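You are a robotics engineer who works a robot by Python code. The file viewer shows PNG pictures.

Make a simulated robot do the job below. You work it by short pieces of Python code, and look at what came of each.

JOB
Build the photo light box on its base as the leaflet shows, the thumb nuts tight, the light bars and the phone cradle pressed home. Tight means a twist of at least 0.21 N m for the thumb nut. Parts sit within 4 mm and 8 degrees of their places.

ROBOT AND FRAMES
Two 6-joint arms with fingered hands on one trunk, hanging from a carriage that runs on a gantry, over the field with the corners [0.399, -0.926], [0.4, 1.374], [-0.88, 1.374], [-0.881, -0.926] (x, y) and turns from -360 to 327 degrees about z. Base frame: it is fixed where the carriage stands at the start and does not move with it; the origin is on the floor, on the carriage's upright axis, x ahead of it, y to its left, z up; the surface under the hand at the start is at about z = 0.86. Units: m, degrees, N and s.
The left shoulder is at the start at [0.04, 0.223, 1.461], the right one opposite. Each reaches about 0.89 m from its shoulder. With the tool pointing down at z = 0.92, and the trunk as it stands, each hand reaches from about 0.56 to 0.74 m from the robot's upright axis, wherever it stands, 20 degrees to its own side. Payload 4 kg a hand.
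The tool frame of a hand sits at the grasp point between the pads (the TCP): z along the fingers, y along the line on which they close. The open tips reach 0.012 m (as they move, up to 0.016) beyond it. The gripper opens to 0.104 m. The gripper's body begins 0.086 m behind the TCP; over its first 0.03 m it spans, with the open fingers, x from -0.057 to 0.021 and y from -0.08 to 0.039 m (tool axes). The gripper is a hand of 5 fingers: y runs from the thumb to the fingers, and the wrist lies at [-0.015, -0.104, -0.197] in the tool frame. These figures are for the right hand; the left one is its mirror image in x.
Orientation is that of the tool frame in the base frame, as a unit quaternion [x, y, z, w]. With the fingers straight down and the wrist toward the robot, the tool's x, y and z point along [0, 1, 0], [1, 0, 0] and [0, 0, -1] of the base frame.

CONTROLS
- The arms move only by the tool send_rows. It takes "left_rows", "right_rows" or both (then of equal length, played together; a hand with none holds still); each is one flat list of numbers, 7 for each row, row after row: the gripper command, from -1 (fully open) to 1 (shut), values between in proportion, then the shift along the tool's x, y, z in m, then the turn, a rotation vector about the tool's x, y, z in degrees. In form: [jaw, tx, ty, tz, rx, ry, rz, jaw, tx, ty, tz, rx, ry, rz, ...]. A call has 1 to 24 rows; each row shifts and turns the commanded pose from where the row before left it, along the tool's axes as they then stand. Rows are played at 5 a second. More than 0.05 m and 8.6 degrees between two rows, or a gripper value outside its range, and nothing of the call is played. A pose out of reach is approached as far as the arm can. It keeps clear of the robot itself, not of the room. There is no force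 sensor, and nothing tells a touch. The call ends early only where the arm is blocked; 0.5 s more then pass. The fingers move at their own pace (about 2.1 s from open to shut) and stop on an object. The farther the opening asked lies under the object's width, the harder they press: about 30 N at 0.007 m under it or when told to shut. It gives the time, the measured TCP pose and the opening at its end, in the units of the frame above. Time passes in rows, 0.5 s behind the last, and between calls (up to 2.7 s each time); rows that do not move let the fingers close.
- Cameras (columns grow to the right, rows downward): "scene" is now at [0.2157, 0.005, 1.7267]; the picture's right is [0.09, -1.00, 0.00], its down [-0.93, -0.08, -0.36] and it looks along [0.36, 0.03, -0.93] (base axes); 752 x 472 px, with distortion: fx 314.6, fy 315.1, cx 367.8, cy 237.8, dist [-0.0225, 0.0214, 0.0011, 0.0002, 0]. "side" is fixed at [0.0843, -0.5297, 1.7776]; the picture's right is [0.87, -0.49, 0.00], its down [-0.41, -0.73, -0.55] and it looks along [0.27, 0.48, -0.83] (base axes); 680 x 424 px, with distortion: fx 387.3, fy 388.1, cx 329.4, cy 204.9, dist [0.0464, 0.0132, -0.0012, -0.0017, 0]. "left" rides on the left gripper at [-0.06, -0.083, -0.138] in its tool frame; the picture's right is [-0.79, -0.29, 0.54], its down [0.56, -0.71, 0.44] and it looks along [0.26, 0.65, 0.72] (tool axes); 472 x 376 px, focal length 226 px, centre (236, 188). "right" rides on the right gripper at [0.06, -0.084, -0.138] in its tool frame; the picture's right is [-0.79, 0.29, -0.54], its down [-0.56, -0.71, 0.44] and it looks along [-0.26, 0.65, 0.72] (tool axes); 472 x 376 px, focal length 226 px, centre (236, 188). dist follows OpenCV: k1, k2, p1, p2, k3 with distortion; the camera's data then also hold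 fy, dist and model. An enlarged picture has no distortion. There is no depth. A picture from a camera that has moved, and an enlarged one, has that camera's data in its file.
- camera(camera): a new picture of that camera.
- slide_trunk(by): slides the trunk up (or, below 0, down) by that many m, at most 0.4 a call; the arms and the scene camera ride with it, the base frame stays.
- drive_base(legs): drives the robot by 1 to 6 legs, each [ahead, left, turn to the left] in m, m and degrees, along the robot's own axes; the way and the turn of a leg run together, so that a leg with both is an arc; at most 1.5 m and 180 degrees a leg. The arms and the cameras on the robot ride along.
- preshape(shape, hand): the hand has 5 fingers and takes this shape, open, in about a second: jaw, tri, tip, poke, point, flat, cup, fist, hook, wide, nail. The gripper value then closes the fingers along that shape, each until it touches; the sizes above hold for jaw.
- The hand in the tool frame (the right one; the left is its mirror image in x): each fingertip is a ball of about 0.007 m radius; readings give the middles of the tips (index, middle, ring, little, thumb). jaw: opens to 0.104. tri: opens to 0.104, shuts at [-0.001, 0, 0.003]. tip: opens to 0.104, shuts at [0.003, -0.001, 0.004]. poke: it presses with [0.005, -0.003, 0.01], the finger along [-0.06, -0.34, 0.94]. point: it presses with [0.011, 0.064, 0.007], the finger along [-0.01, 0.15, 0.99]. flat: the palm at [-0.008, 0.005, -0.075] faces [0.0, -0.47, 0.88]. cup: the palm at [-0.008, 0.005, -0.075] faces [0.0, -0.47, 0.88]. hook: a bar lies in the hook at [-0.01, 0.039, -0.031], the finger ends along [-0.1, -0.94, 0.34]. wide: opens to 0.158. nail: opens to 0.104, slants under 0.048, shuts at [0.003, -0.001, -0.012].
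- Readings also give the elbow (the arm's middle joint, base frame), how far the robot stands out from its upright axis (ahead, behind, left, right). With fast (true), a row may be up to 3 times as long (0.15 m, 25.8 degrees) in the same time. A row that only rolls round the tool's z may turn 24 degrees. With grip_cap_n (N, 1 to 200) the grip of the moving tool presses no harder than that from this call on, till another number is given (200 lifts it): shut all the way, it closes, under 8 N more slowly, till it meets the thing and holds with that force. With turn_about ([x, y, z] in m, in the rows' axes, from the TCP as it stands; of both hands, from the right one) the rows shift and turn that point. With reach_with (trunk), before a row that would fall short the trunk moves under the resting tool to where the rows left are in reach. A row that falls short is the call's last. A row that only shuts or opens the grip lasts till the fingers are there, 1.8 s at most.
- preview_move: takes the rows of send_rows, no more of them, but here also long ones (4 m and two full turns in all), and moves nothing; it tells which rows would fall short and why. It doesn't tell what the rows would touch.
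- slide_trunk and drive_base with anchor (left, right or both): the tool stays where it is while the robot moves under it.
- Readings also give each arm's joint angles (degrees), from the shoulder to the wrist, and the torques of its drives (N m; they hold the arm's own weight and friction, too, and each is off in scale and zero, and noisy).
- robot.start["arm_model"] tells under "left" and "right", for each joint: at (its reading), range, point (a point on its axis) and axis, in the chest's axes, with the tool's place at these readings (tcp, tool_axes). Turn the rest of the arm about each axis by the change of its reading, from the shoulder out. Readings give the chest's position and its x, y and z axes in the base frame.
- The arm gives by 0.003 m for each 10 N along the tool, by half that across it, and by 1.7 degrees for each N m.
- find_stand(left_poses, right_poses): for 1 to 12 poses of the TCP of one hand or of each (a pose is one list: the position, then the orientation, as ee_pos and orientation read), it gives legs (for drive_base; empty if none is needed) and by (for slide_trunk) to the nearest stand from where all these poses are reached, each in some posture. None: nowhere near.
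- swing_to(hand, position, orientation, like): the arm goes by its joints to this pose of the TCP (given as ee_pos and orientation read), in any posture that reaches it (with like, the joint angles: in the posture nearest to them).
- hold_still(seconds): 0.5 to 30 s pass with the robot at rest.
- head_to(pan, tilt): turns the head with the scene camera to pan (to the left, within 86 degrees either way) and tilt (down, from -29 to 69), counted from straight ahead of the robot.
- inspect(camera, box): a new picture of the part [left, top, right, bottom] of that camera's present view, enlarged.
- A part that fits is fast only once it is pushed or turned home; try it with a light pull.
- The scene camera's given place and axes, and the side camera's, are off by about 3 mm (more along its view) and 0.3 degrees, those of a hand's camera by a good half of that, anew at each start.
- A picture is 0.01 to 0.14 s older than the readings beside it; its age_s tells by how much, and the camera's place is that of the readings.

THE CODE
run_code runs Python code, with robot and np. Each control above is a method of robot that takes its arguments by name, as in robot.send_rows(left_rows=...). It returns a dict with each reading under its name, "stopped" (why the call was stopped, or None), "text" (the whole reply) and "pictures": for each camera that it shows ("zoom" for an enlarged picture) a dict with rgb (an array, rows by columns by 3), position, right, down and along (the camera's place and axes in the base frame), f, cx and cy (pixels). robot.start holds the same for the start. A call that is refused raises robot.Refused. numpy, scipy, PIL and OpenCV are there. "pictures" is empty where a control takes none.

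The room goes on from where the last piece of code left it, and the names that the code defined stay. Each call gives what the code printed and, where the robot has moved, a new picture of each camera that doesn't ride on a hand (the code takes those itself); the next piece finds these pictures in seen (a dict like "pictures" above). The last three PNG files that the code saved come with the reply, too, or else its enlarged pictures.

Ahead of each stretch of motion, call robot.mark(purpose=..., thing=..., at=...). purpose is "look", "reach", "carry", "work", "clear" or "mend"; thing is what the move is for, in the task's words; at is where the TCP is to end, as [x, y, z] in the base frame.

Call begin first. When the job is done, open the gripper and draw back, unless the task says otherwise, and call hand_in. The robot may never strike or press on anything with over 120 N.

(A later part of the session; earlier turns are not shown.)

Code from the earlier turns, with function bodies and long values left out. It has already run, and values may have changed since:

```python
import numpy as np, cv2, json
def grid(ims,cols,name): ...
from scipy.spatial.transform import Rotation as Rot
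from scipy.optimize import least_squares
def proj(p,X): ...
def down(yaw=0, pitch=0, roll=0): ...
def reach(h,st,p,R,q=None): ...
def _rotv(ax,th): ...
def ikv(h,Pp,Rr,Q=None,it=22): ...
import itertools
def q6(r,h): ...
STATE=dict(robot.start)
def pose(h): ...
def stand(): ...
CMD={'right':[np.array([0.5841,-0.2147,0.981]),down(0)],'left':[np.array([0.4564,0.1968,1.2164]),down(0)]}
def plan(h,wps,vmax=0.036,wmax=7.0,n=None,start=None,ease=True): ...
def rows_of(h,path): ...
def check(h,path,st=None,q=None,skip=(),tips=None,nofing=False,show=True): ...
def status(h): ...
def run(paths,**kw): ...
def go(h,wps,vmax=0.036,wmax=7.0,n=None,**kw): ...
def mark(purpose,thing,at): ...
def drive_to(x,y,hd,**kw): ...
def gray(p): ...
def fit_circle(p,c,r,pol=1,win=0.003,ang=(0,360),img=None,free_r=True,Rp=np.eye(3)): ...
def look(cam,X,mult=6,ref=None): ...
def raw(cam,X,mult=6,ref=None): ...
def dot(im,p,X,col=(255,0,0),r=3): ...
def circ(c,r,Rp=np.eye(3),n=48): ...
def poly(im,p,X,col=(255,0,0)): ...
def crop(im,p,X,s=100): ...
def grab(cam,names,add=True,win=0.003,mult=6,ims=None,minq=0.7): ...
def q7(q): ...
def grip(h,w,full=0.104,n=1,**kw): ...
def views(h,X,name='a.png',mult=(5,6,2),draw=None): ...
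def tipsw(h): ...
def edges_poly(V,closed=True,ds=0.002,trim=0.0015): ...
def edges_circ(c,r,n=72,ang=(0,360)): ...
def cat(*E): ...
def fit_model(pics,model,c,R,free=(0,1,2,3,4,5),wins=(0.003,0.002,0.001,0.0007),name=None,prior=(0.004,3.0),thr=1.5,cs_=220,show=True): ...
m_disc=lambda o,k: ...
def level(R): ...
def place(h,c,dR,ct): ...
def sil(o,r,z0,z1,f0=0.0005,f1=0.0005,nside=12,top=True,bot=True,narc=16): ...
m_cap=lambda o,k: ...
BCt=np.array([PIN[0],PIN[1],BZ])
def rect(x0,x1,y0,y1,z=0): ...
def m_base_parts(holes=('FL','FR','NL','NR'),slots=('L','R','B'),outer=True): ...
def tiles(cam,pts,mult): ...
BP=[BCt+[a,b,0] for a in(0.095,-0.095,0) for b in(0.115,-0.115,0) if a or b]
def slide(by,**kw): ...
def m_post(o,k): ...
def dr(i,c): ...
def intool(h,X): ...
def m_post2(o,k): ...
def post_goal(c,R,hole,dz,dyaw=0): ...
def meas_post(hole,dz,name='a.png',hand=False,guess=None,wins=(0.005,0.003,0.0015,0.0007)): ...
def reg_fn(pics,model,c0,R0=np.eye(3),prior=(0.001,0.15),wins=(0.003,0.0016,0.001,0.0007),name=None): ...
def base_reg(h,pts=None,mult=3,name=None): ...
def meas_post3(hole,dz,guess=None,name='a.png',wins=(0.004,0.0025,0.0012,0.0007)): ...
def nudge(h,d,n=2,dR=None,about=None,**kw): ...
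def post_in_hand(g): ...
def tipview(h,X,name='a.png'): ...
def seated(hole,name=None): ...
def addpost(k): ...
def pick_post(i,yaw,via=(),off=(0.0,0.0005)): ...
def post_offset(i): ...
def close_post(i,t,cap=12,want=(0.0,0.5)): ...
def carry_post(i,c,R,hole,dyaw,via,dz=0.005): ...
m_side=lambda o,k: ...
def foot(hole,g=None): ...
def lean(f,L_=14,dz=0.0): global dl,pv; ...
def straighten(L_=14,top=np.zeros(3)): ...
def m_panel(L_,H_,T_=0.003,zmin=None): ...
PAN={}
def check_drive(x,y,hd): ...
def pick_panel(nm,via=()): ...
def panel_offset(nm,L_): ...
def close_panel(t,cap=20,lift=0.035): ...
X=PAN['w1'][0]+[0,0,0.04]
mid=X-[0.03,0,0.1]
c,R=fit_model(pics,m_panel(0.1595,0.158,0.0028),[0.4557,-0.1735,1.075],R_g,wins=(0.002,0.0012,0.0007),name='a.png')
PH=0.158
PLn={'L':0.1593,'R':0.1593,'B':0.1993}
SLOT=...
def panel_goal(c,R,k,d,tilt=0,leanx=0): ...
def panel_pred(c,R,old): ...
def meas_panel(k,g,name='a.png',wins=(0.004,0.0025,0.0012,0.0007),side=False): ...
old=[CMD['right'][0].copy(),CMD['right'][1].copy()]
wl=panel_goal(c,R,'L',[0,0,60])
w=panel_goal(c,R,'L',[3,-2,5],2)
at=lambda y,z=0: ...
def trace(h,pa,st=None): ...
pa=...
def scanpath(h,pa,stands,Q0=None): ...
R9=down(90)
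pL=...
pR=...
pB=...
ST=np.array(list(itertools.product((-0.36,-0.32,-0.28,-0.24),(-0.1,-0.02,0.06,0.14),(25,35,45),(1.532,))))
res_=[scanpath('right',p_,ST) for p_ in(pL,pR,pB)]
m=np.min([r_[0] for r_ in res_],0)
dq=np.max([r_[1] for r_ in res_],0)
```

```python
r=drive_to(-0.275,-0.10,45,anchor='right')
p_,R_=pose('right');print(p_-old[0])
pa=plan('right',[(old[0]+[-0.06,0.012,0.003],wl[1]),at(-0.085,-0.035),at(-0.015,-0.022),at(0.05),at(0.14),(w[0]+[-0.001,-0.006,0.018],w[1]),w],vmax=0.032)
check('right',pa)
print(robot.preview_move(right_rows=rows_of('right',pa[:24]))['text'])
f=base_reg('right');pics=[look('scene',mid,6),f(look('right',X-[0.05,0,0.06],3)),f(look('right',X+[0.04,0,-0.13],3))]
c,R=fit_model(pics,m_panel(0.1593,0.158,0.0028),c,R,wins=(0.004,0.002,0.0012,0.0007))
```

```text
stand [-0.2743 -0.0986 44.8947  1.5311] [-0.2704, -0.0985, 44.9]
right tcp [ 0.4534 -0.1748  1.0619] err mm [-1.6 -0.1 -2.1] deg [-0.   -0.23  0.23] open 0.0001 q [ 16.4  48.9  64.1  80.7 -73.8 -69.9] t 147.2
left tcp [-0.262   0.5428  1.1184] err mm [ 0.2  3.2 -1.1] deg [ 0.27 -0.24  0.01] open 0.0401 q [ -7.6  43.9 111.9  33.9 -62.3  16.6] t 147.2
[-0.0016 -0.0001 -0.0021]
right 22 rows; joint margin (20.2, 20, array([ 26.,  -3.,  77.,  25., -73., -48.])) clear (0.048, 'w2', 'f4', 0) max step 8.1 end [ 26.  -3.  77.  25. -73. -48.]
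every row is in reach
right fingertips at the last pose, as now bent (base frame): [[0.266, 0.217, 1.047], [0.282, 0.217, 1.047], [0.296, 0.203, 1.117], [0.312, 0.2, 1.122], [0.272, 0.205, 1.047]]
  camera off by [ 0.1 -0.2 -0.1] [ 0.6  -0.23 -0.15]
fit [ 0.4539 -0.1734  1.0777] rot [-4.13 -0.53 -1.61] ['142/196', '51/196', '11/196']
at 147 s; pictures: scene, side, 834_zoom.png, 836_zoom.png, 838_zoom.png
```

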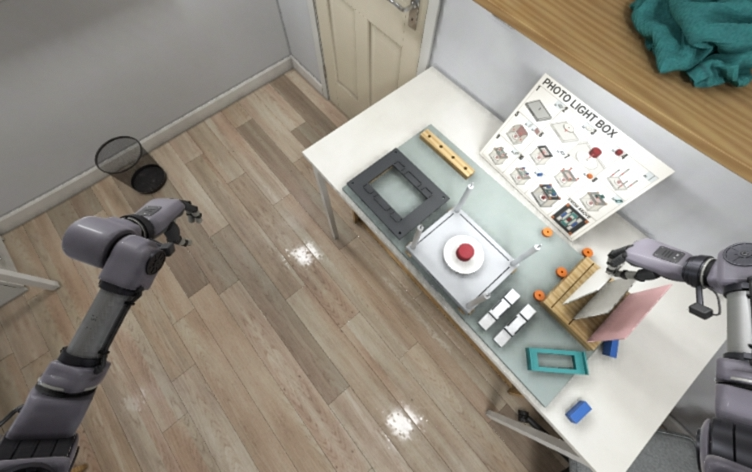

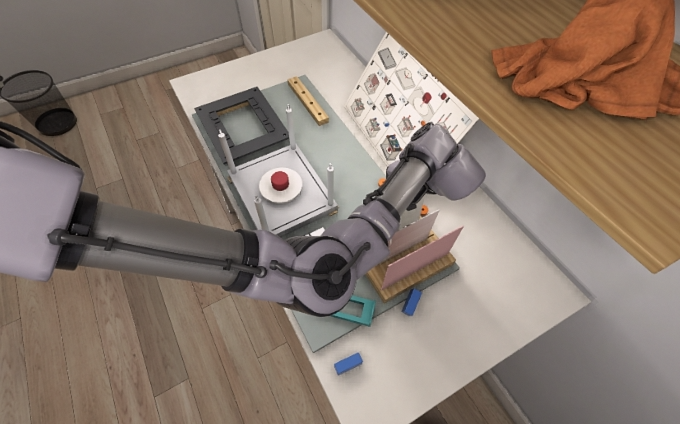

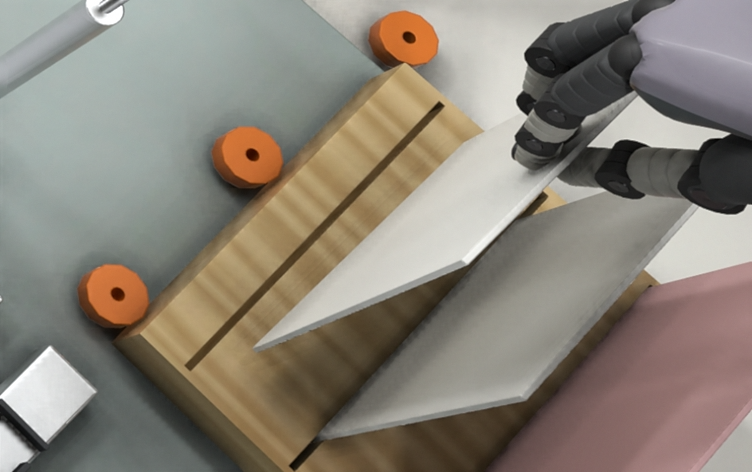

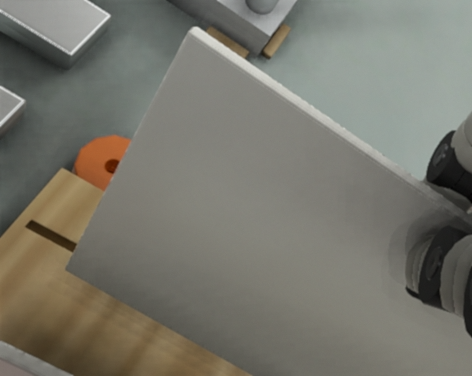

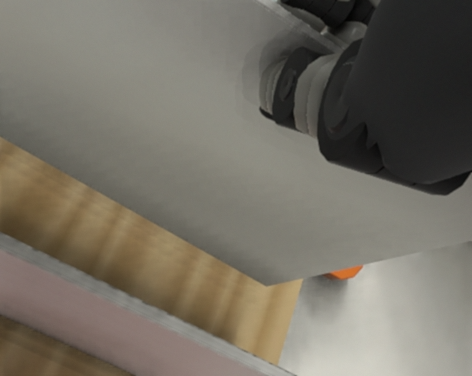

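```python
def m_base_pol():
    Ps=[];Ts=[];Ds=[]
    def add(E,sg):Ps.append(E[0]);Ts.append(E[1]);Ds.append(sg*np.cross([0,0,1.],E[1]))
    add(edges_poly(rect(-0.11,0.11,-0.13,0.13),ds=0.004),-1)
    w=0.0019;l=0.0805;lb=0.1005
    for r_ in(rect(-l,l,0.115-w,0.115+w),rect(-l,l,-0.115-w,-0.115+w),rect(0.095-w,0.095+w,-lb,lb)):
        add(edges_poly(r_,ds=0.004),1)
        for _ in range(3):add(edges_poly(r_,ds=1.0,trim=0.001),1)
    return np.vstack(Ps),np.vstack(Ts),np.vstack(Ds)
MB=m_base_pol()
import inspect as _ins
def fit_model(pics,model,c,R,free=(0,1,2,3,4,5),wins=(0.003,0.002,0.001,0.0007),name=None,prior=(0.004,3.0),thr=1.5,cs_=220,show=True):
    global INL
    c=np.array(c,float);R=np.array(R);c0=c.copy();R0=R.copy();free=list(free)
    imgs=[cv2.GaussianBlur(p['rgb'].astype(np.float32),(0,0),0.8) for p in pics]
    for w in wins:
        D=[]
        for k,(p,img) in enumerate(zip(pics,imgs)):
            M_=model(R.T@(p['position']-c),k);Pm,Tm=M_[:2];X=c+Pm@R.T
            uv=proj(p,X);t=proj(p,X+1e-4*Tm@R.T)-uv;t/=np.linalg.norm(t,axis=1)[:,None]+1e-12;n=np.stack([-t[:,1],t[:,0]],1)
            dep=(X-p['position'])@p['along'];H,W=img.shape[:2];ok=(uv[:,0]>3)&(uv[:,0]<W-3)&(uv[:,1]>3)&(uv[:,1]<H-3)&(dep>0.02)
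            sc=p['f']/(np.mean(dep[ok]) if ok.any() else 0.3);wp=max(w*sc,2.0);s=np.linspace(-wp,wp,41)
            uv=np.clip(uv,-1e4,1e4)
            def sm(o):
                G=(uv[:,None]+n[:,None]*(s[None,:,None]+o)-0.5).astype(np.float32)
                return cv2.remap(img,G[...,0],G[...,1],cv2.INTER_LINEAR,borderMode=cv2.BORDER_REPLICATE)
            dI=(sm(0.75)-sm(-0.75))/1.5;g=np.linalg.norm(dI,axis=2)/np.sqrt(3)
            if len(M_)>2:
                sg=np.sum((proj(p,X+1e-4*M_[2]@R.T)-proj(p,X))*n,1);has=np.linalg.norm(M_[2],axis=1)>0
                g=np.where(has[:,None],np.maximum(-np.sign(sg)[:,None]*dI.mean(2),0),g)
            gw=g*np.exp(-0.5*(s/wp)**2)[None];kk=gw.argmax(1);gm=g[np.arange(len(g)),kk]
            ok&=(kk>0)&(kk<40)&(gm>thr)
            D.append((p,Pm[ok],(uv+n*s[kk][:,None])[ok],n[ok],sc,np.clip(gm[ok]/6,0.3,1),len(Pm)))
        def ap(x):
            d=np.zeros(6);d[free]=x;return c+d[:3],Rot.from_rotvec(d[3:]).as_matrix()@R
        sg_=max(0.0002,w*0.2)
        def res(x):
            c2,R2=ap(x)
            r=[wt*np.sum((proj(p,c2+Pm@R2.T)-m)*n,1)/sc/sg_ for p,Pm,m,n,sc,wt,_ in D if len(Pm)]
            r=np.concatenate(r) if r else np.zeros(0);r=np.sign(r)*np.sqrt(np.log1p(r*r))
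            return np.concatenate([r,(c2-c0)/prior[0],np.degrees(Rot.from_matrix(R2@R0.T).as_rotvec())/prior[1]])
        s_=least_squares(res,np.zeros(len(free)),x_scale=np.array([1e-3]*3+[1e-2]*3)[free]);c,R=ap(s_.x)
    inl=[];ims=[];INL=0
    for k,(p,Pm,m,n,sc,wt,N) in enumerate(D):
        e=np.abs(np.sum((proj(p,c+Pm@R.T)-m)*n,1)/sc) if len(Pm) else np.zeros(0);inl.append('%d/%d'%((e<0.0003).sum(),N));INL+=(e<0.0003).sum()
        if not name:continue
        im=p['rgb'].copy();z=1.6 if im.shape[1]<500 else 1.1;im=cv2.resize(im,None,fx=z,fy=z,interpolation=cv2.INTER_CUBIC)
        for u,v in proj(p,c+model(R.T@(p['position']-c),k)[0]@R.T)*z:
            if abs(u)<1e4 and abs(v)<1e4:cv2.circle(im,(int(u),int(v)),1,(255,0,255),-1)
        if (e<0.0003).any():
            for u,v in proj(p,c+Pm[e<0.0003]@R.T)*z: cv2.circle(im,(int(u),int(v)),1,(0,255,0),-1)
        ims.append(im)
    if name:grid(ims,2,name)
    if show:print('fit',c,'rot',np.degrees(Rot.from_matrix(R).as_rotvec()).round(2),inl)
    return c,R
def base_reg(h,pts=None,mult=3,name=None):
    T=tiles(h,BP if pts is None else pts,mult);f=reg_fn(T,lambda o,k:MB,BCt,name=name,wins=(0.005,0.003,0.0016,0.001,0.0007),prior=(0.0015,0.15));print('  inliers',INL);return f
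c,R=np.array([0.456,-0.1732,1.0761]),Rot.from_rotvec(np.radians([-3.71,0.12,-1.33])).as_matrix()
r=run({'right':pa})
g=panel_pred(c,R,old)
c,R=meas_panel('L',g)
```

```text
right tcp [0.2716 0.2104 1.0517] err mm [-1.5 -0.5 -0.8] deg [-0.02 -0.07  0.21] open 0.0001 q [ 25.5  -2.7  76.9  25.5 -72.7 -48.1] t 152.0
  camera off by [-0.2 -3.5 -0.7] [-0.01  0.03 -0.03]
  inliers 131
fit [0.2742 0.2107 1.0654] rot [-1.55 -1.2  -0.5 ] ['61/196', '90/196', '62/196', '54/196']
corner A [ 1.39 -6.53  6.8 ] corner B [ 1.35 -7.87 10.16] top [ -1.9  -2.9 166.4]
at 152 s; pictures: scene, side, a.png
```

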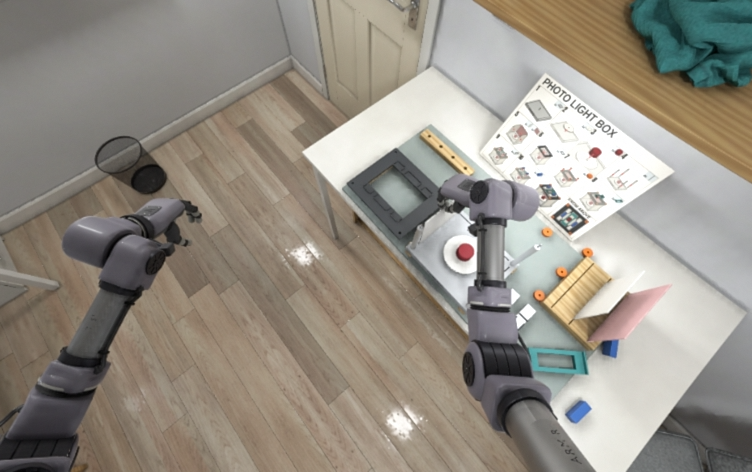

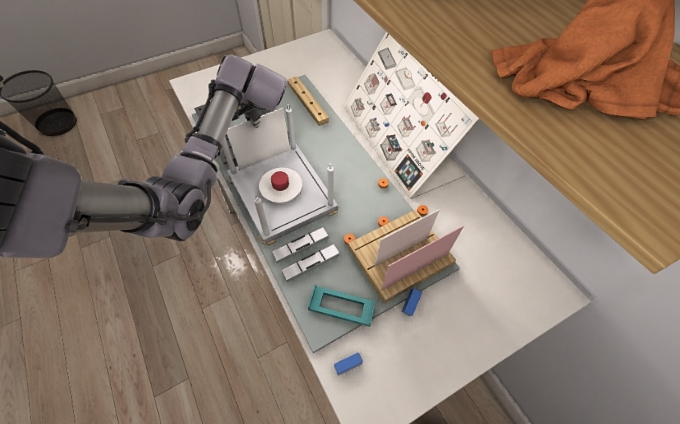

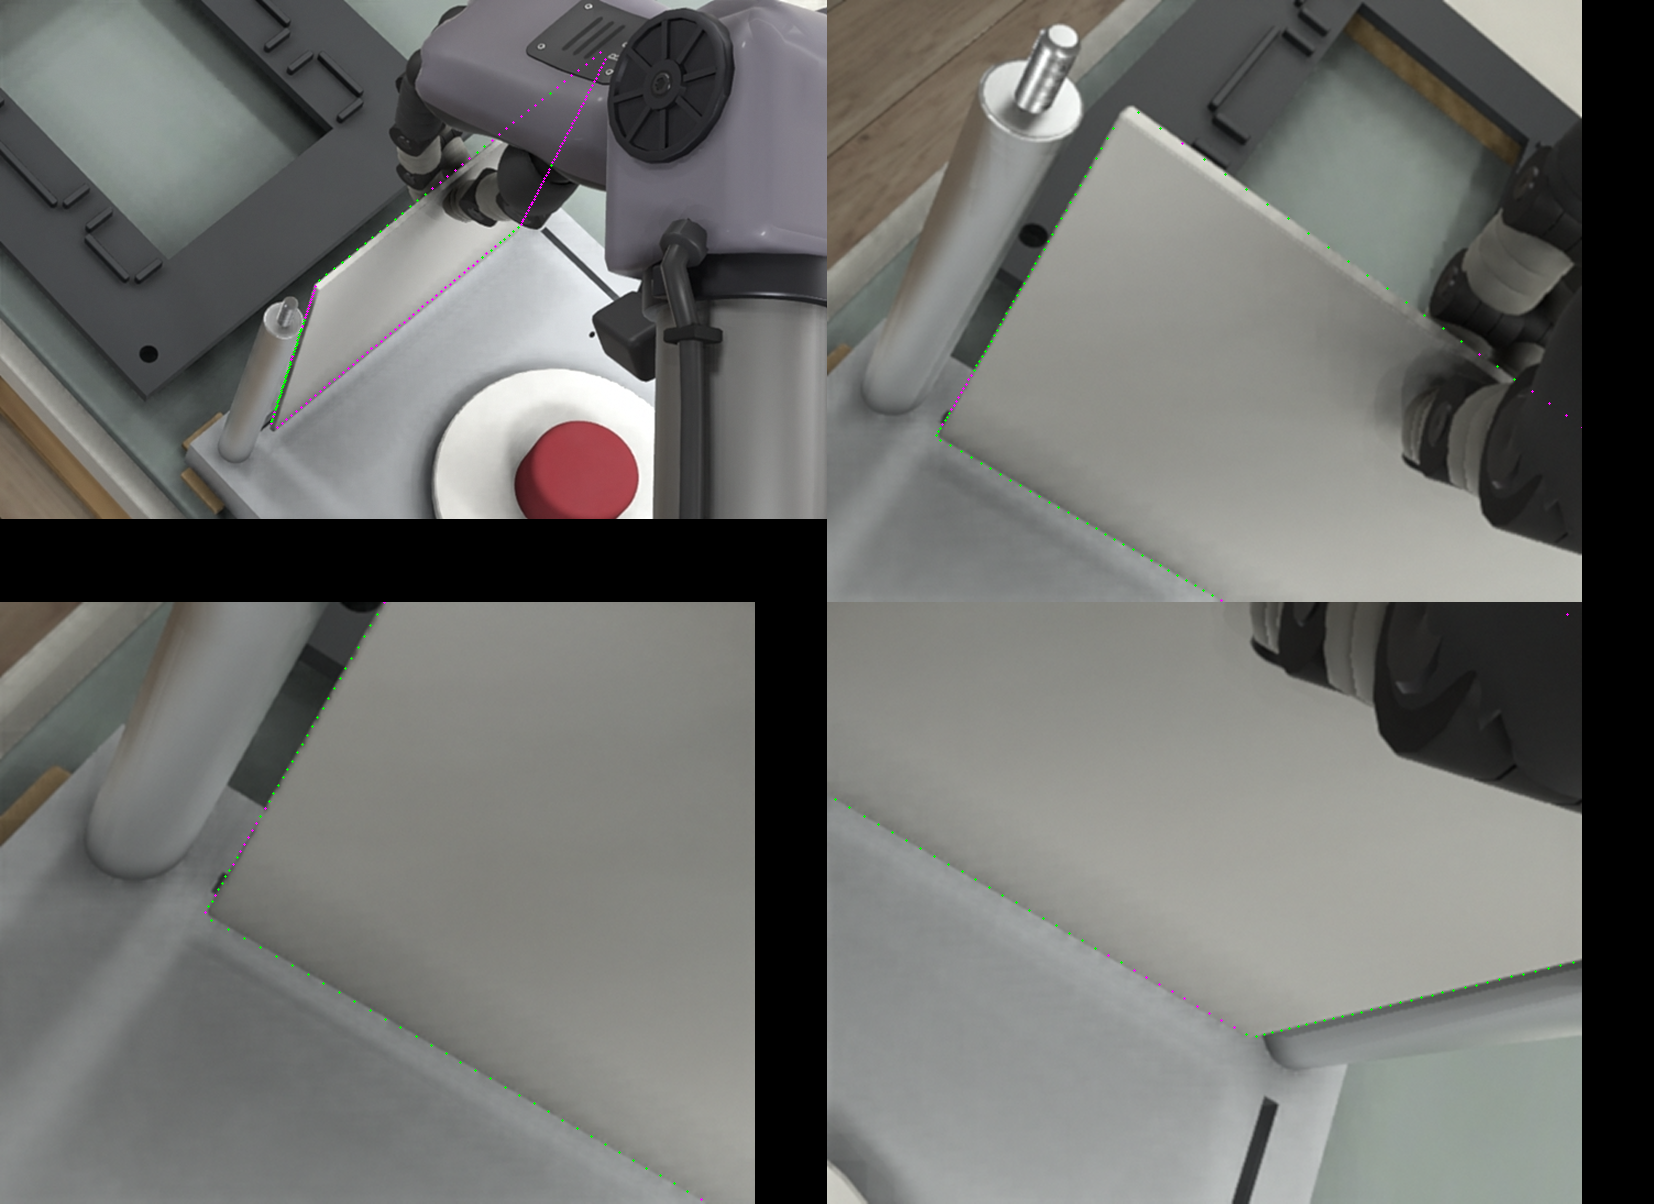

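```python
import inspect as _i
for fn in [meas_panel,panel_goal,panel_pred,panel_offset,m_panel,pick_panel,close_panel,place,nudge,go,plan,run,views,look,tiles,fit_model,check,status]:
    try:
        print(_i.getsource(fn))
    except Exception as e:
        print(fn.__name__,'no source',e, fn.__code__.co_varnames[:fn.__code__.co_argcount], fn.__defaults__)
status()
print(SLOT,PLn,PH,PAN)
```

```text
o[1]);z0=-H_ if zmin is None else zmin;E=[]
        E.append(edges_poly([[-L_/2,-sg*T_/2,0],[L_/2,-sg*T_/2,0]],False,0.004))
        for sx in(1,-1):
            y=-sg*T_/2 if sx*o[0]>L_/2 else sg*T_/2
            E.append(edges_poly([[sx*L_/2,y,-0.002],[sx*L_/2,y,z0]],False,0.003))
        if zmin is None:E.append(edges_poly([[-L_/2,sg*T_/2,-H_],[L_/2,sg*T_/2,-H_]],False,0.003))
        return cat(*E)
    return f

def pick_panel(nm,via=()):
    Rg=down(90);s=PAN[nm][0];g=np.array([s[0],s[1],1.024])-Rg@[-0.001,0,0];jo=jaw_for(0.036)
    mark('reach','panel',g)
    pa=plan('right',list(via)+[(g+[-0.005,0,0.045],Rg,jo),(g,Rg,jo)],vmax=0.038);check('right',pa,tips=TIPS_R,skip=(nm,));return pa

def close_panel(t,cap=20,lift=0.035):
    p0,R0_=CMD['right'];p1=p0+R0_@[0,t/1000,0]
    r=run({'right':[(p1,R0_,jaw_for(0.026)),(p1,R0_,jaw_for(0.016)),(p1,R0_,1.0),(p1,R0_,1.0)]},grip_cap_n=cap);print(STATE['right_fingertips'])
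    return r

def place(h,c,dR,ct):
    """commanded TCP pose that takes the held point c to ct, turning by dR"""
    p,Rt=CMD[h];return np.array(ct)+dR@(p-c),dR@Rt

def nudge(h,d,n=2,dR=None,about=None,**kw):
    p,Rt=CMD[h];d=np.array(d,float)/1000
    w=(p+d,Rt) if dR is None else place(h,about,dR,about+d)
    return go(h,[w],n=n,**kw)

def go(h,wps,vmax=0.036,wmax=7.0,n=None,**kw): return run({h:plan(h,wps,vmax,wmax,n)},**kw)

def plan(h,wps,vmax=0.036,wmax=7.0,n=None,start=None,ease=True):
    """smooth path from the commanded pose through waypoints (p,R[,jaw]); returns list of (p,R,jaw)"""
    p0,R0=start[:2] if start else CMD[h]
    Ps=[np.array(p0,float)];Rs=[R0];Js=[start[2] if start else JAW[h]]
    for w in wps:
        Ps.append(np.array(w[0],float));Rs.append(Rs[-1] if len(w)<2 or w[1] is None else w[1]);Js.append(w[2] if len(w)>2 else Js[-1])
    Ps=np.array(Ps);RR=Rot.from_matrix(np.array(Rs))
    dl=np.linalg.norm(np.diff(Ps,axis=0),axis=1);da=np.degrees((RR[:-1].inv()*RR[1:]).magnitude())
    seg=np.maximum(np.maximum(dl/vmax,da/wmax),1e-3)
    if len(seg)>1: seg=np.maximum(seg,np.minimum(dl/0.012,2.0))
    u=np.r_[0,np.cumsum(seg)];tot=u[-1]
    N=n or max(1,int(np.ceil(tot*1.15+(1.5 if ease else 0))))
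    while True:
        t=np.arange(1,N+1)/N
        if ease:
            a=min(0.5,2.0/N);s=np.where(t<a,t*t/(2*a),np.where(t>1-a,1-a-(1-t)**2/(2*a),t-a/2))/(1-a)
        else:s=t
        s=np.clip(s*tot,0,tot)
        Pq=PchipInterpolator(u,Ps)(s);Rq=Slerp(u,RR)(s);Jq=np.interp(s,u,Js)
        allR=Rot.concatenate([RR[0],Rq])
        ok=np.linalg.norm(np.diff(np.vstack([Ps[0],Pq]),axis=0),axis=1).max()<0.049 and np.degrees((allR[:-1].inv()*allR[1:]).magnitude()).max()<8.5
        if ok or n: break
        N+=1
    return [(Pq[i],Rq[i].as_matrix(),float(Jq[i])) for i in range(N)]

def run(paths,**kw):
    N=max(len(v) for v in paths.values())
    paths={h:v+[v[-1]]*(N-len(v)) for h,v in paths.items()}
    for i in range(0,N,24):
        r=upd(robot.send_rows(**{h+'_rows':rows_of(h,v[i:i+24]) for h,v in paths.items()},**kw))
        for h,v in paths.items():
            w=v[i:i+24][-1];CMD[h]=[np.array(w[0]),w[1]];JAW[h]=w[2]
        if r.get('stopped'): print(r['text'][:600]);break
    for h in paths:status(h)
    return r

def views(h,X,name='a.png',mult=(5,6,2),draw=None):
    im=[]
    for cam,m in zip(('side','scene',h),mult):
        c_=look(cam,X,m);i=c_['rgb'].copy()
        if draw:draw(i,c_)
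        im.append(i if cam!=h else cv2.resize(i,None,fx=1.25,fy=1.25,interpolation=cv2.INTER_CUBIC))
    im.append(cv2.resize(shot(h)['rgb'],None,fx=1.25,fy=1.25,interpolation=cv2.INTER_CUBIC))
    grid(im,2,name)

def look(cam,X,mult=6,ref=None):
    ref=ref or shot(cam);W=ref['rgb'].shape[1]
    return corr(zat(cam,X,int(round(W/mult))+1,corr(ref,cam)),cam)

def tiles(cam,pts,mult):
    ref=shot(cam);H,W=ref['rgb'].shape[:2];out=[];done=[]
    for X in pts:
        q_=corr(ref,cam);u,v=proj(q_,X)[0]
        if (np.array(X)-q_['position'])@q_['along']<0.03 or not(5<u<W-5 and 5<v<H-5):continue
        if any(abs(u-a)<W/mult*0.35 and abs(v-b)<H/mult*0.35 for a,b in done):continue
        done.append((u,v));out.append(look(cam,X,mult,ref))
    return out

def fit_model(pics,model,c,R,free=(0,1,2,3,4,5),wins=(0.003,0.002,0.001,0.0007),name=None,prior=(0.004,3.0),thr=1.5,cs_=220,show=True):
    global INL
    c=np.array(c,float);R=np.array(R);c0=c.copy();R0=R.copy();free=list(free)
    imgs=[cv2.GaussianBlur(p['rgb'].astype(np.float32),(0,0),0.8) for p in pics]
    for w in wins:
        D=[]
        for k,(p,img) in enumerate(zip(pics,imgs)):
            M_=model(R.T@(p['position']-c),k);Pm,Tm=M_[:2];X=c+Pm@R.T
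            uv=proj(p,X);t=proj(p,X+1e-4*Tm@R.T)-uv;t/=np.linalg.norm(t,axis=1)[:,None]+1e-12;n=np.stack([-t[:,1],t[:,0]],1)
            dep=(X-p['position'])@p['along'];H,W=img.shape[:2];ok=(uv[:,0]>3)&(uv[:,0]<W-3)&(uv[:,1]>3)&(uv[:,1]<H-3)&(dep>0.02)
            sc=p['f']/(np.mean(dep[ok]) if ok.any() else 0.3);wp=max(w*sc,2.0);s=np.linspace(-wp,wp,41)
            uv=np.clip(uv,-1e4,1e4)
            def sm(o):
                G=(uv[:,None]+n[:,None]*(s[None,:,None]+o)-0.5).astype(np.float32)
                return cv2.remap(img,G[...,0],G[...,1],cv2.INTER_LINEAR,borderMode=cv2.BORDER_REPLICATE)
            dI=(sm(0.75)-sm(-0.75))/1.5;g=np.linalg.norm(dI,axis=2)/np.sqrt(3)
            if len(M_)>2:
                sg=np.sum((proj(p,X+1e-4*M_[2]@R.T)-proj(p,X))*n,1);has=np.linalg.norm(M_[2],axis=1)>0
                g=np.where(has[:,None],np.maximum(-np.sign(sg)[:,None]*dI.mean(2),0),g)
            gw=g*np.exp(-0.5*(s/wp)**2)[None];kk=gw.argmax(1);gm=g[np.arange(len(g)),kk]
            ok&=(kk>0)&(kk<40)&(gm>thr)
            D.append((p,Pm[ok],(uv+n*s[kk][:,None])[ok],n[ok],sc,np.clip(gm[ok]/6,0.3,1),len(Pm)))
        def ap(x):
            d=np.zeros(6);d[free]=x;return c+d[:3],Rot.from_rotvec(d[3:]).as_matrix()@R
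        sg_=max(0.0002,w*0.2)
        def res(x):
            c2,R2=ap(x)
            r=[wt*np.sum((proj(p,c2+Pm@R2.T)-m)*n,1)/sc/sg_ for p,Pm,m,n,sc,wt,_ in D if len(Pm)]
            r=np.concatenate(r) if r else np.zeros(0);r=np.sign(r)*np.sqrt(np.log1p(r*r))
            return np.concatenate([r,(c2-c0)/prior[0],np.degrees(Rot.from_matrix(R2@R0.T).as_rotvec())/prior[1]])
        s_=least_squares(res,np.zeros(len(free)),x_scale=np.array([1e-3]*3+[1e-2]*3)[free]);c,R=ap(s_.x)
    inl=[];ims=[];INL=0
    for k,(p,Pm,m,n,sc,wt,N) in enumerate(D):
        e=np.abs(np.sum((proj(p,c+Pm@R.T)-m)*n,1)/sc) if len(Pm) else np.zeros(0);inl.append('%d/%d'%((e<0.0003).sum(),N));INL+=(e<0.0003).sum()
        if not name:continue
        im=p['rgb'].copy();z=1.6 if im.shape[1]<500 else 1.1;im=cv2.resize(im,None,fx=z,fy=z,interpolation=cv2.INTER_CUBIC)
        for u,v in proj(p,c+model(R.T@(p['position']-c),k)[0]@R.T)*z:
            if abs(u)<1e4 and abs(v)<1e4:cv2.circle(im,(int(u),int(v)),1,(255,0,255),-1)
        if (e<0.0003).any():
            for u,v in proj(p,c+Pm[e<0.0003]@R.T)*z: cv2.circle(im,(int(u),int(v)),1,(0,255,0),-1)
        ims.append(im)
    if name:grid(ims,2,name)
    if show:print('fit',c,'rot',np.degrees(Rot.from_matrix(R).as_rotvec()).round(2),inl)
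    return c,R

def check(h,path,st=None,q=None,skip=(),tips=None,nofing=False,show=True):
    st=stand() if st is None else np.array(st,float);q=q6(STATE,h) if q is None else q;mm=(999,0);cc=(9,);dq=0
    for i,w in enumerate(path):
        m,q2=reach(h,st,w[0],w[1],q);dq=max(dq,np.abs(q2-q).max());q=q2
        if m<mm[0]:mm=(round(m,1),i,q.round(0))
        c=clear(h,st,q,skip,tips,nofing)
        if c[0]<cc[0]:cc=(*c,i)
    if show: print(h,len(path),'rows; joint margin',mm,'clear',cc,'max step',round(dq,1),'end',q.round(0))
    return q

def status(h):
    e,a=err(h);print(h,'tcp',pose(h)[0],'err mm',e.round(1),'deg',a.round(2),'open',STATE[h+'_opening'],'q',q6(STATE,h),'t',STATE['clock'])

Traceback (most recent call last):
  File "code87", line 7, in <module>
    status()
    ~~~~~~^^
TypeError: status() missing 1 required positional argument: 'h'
at 152 s; pictures: none, as the robot has not moved
```

```python
status('right');status('left')
print(SLOT,PLn,PH,PAN)
print(c,R)
```

```text
right tcp [0.2716 0.2104 1.0517] err mm [-1.5 -0.5 -0.8] deg [-0.02 -0.07  0.21] open 0.0001 q [ 25.5  -2.7  76.9  25.5 -72.7 -48.1] t 152.0
left tcp [-0.262   0.5427  1.1184] err mm [ 0.2  3.1 -1.1] deg [ 0.27 -0.24  0.01] open 0.0401 q [ -7.6  43.9 111.9  33.9 -62.3  16.6] t 152.0
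{'L': (array([0.2761, 0.2136, 0.899 ]), array([[1., 0., 0.],
       [0., 1., 0.],
       [0., 0., 1.]])), 'R': (array([ 0.2761, -0.0164,  0.899 ]), array([[1., 0., 0.],
       [0., 1., 0.],
       [0., 0., 1.]])), 'B': (array([0.3711, 0.0986, 0.899 ]), array([[ 0.,  1.,  0.],
       [-1.,  0.,  0.],
       [ 0.,  0.,  1.]]))} {'L': 0.1593, 'R': 0.1593, 'B': 0.1993} 0.158 {'w1': (array([ 0.456 , -0.1712,  1.034 ]), array([[ 1.    , -0.0026,  0.0049],
       [ 0.0026,  1.    , -0.0007],
       [-0.0049,  0.0007,  1.    ]])), 'w2': (array([ 0.4561, -0.2311,  1.0339]), array([[ 1.    , -0.0047,  0.0013],
       [ 0.0047,  1.    , -0.0014],
       [-0.0013,  0.0014,  1.    ]])), 'pink': (array([ 0.4553, -0.2911,  1.0341]), array([[ 1.    ,  0.0037, -0.0061],
       [-0.0036,  1.    ,  0.0053],
       [ 0.0062, -0.0053,  1.    ]]))}
[0.2742 0.2107 1.0654] [[ 0.9997  0.009  -0.0209]
 [-0.0084  0.9996  0.0271]
 [ 0.0211 -0.0269  0.9994]]
at 152 s; pictures: none, as the robot has not moved
```

```python
views('right',np.array([0.274,0.21,0.96]),'a.png',mult=(2.2,2.5,1.3))
```

```text
at 152 s; pictures: a.png
```

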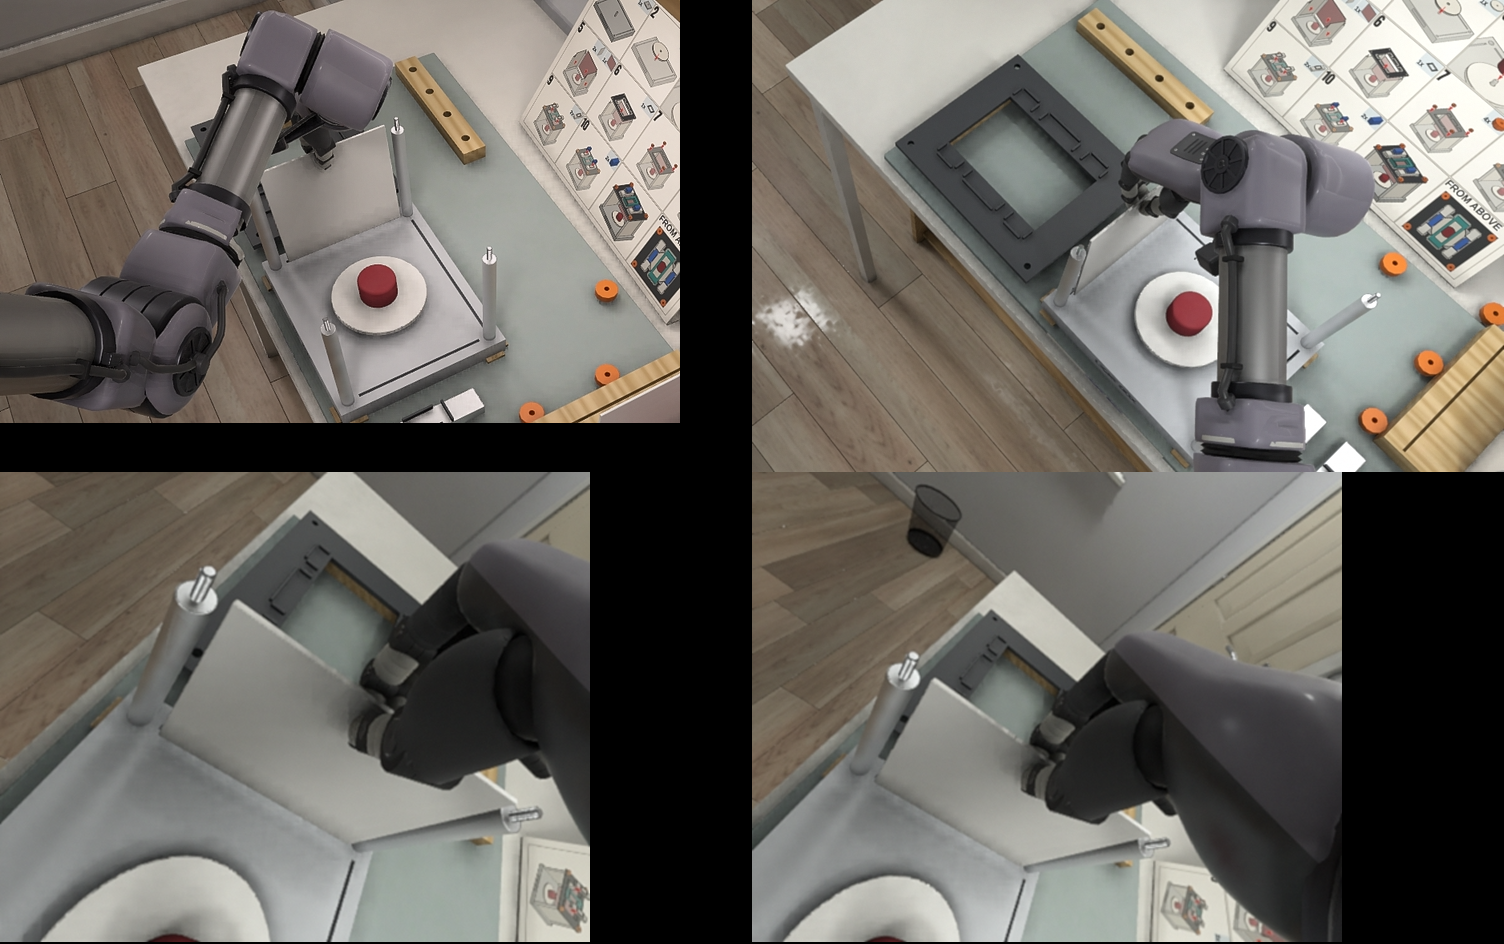

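```python
c,R=meas_panel('L',(c,R),side=True)
p=look('side',c-[0,0,0.09],6);p2=look('scene',c-[0,0,0.09],6)
grid([cv2.resize(p['rgb'],None,fx=1.3,fy=1.3,interpolation=cv2.INTER_CUBIC),cv2.resize(p2['rgb'],None,fx=1.3,fy=1.3,interpolation=cv2.INTER_CUBIC)],2,'b.png')
```

```text
camera off by [-0.2 -3.5 -0.7] [-0.03  0.03 -0.03]
  inliers 132
fit [0.2743 0.2108 1.0649] rot [-1.57 -1.2  -0.49] ['60/196', '82/196', '58/196', '61/196', '155/196']
corner A [ 1.51 -6.51  6.28] corner B [ 1.47 -7.82  9.64] top [ -1.8  -2.8 165.9]
at 152 s; pictures: a.png, b.png
```

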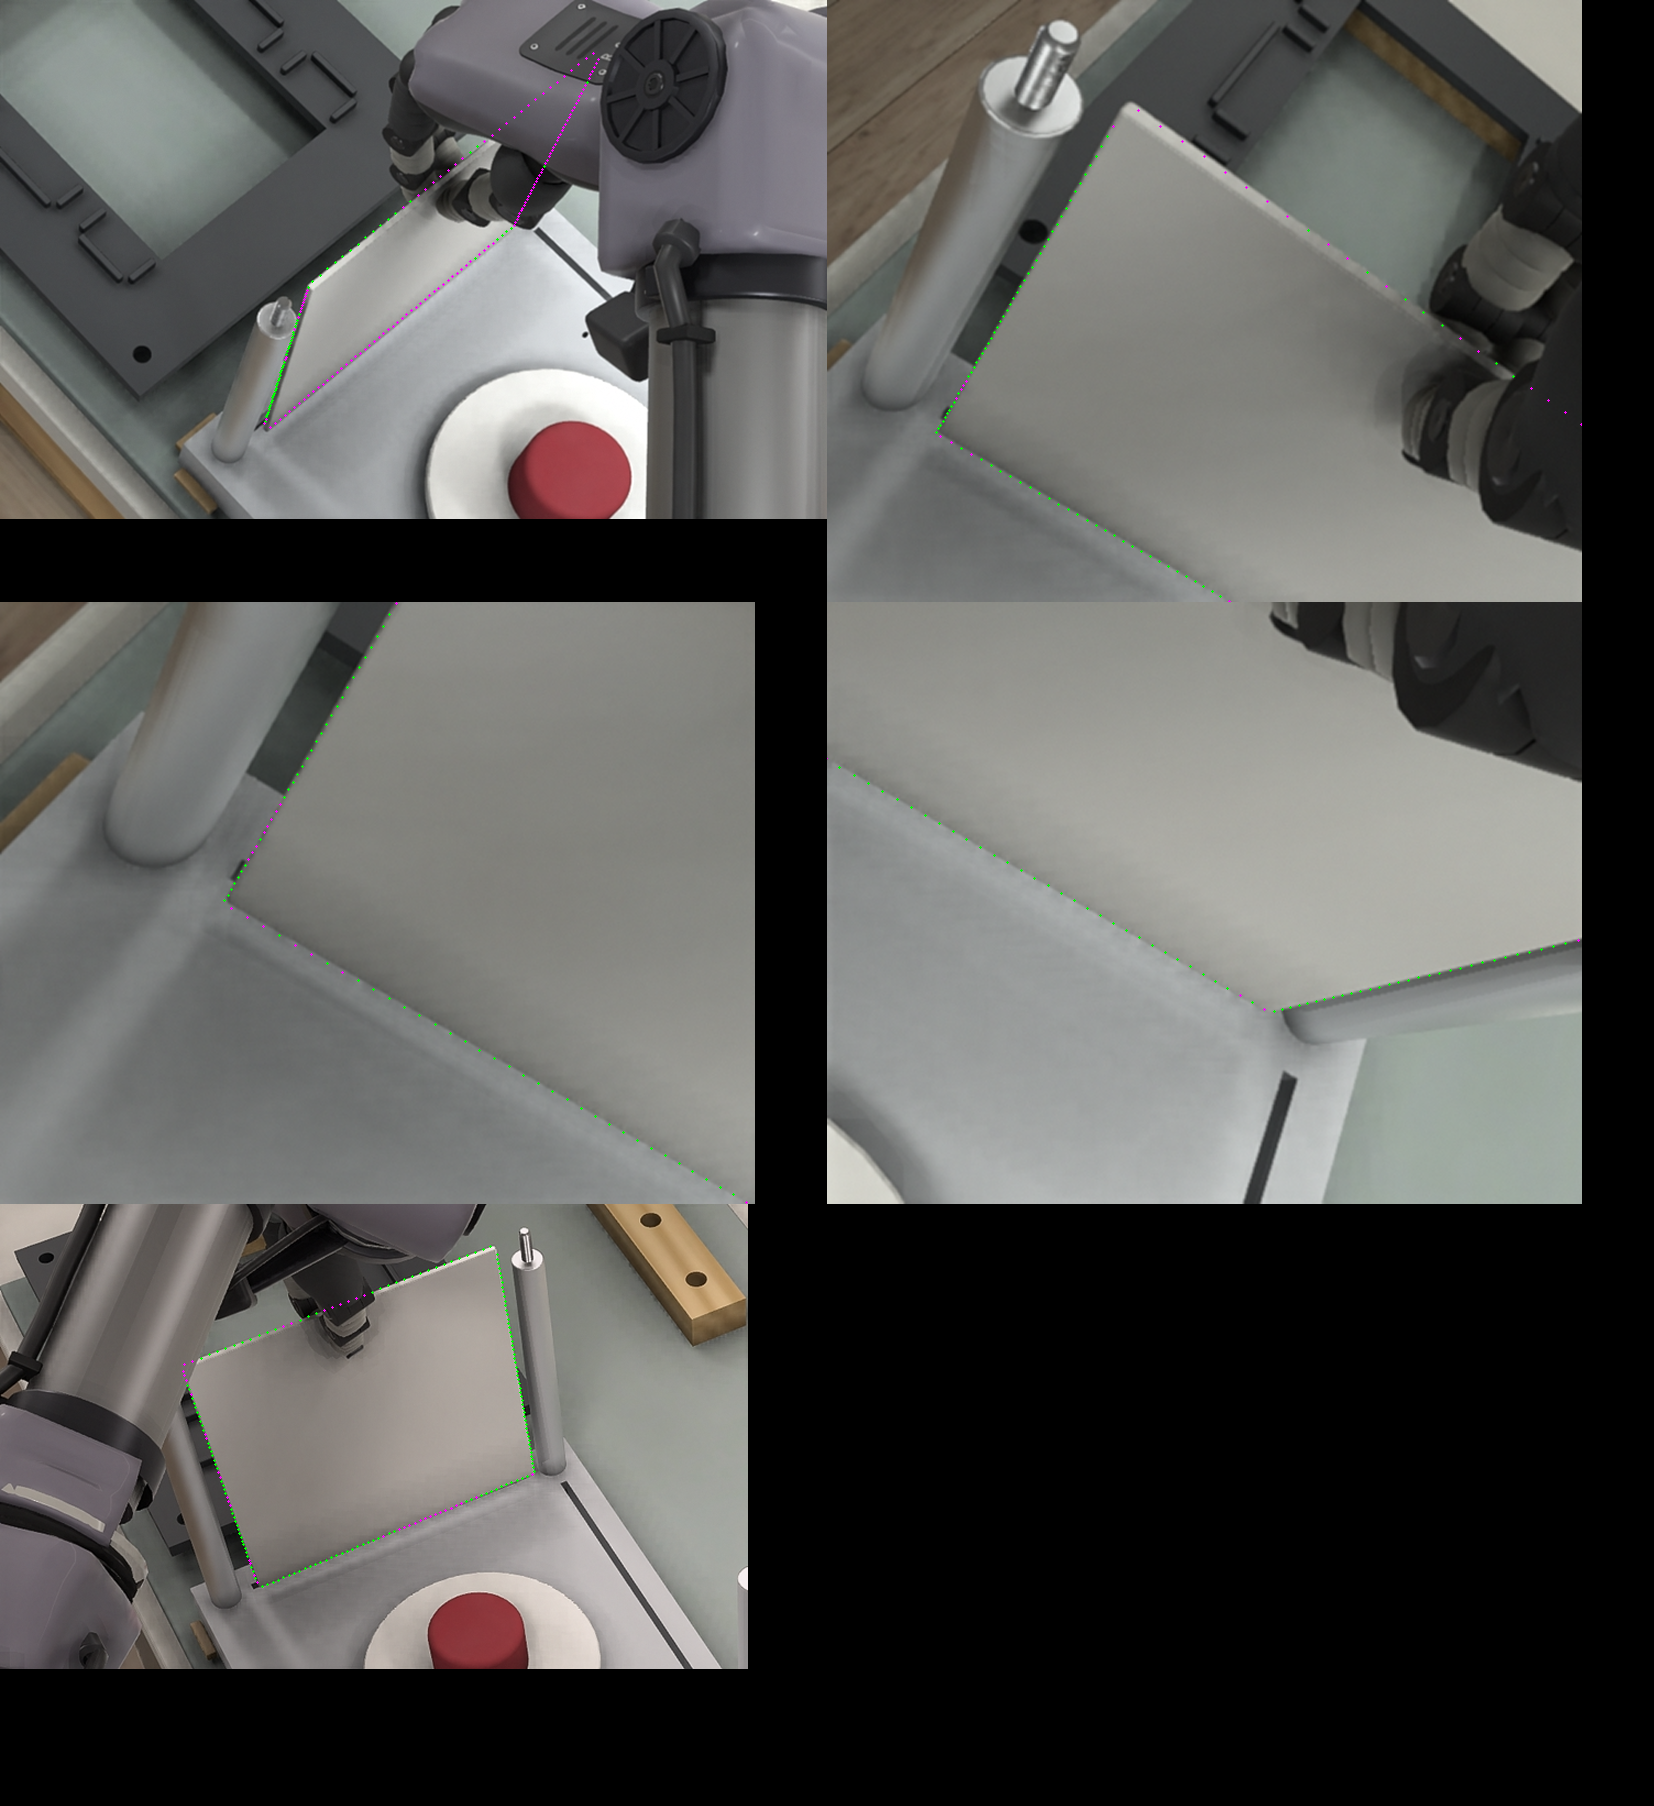

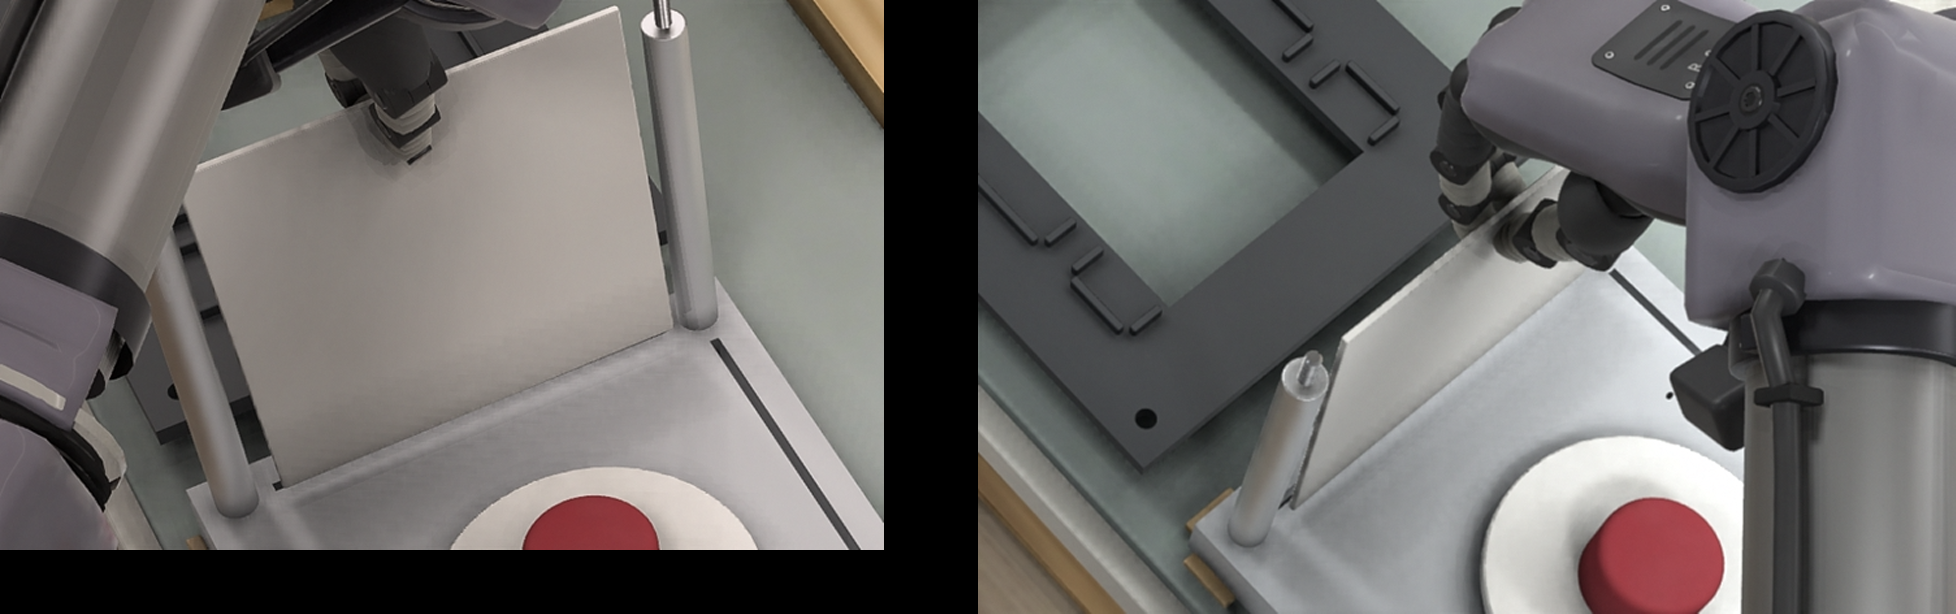

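```python
old=[CMD['right'][0].copy(),CMD['right'][1].copy()]
w=panel_goal(c,R,'L',(3,-0.6,0.8),tilt=1.6)
mark('carry','white side panel',w[0]-[0,0,0.011])
go('right',[w],n=3)
c,R=meas_panel('L',panel_pred(c,R,old),side=True)
```

```text
right tcp [0.2709 0.2116 1.047 ] err mm [-2.6 -1.8 -0.6] deg [-0.1  -0.24  0.05] open 0.0001 q [ 24.9  -2.4  76.5  27.1 -70.7 -49.7] t 152.8
  camera off by [ 0.1 -3.3  0.3] [ 0.01 -0.04  0.07]
  inliers 268
fit [0.2745 0.2115 1.0586] rot [ 0.56 -1.64 -0.22] ['74/196', '59/196', '64/196', '55/196', '122/196']
corner A [ 2.91 -0.23 -0.63] corner B [ 2.84 -0.87  3.94] top [ -1.7  -2.1 159.6]
at 153 s; pictures: scene, side, a.png
```

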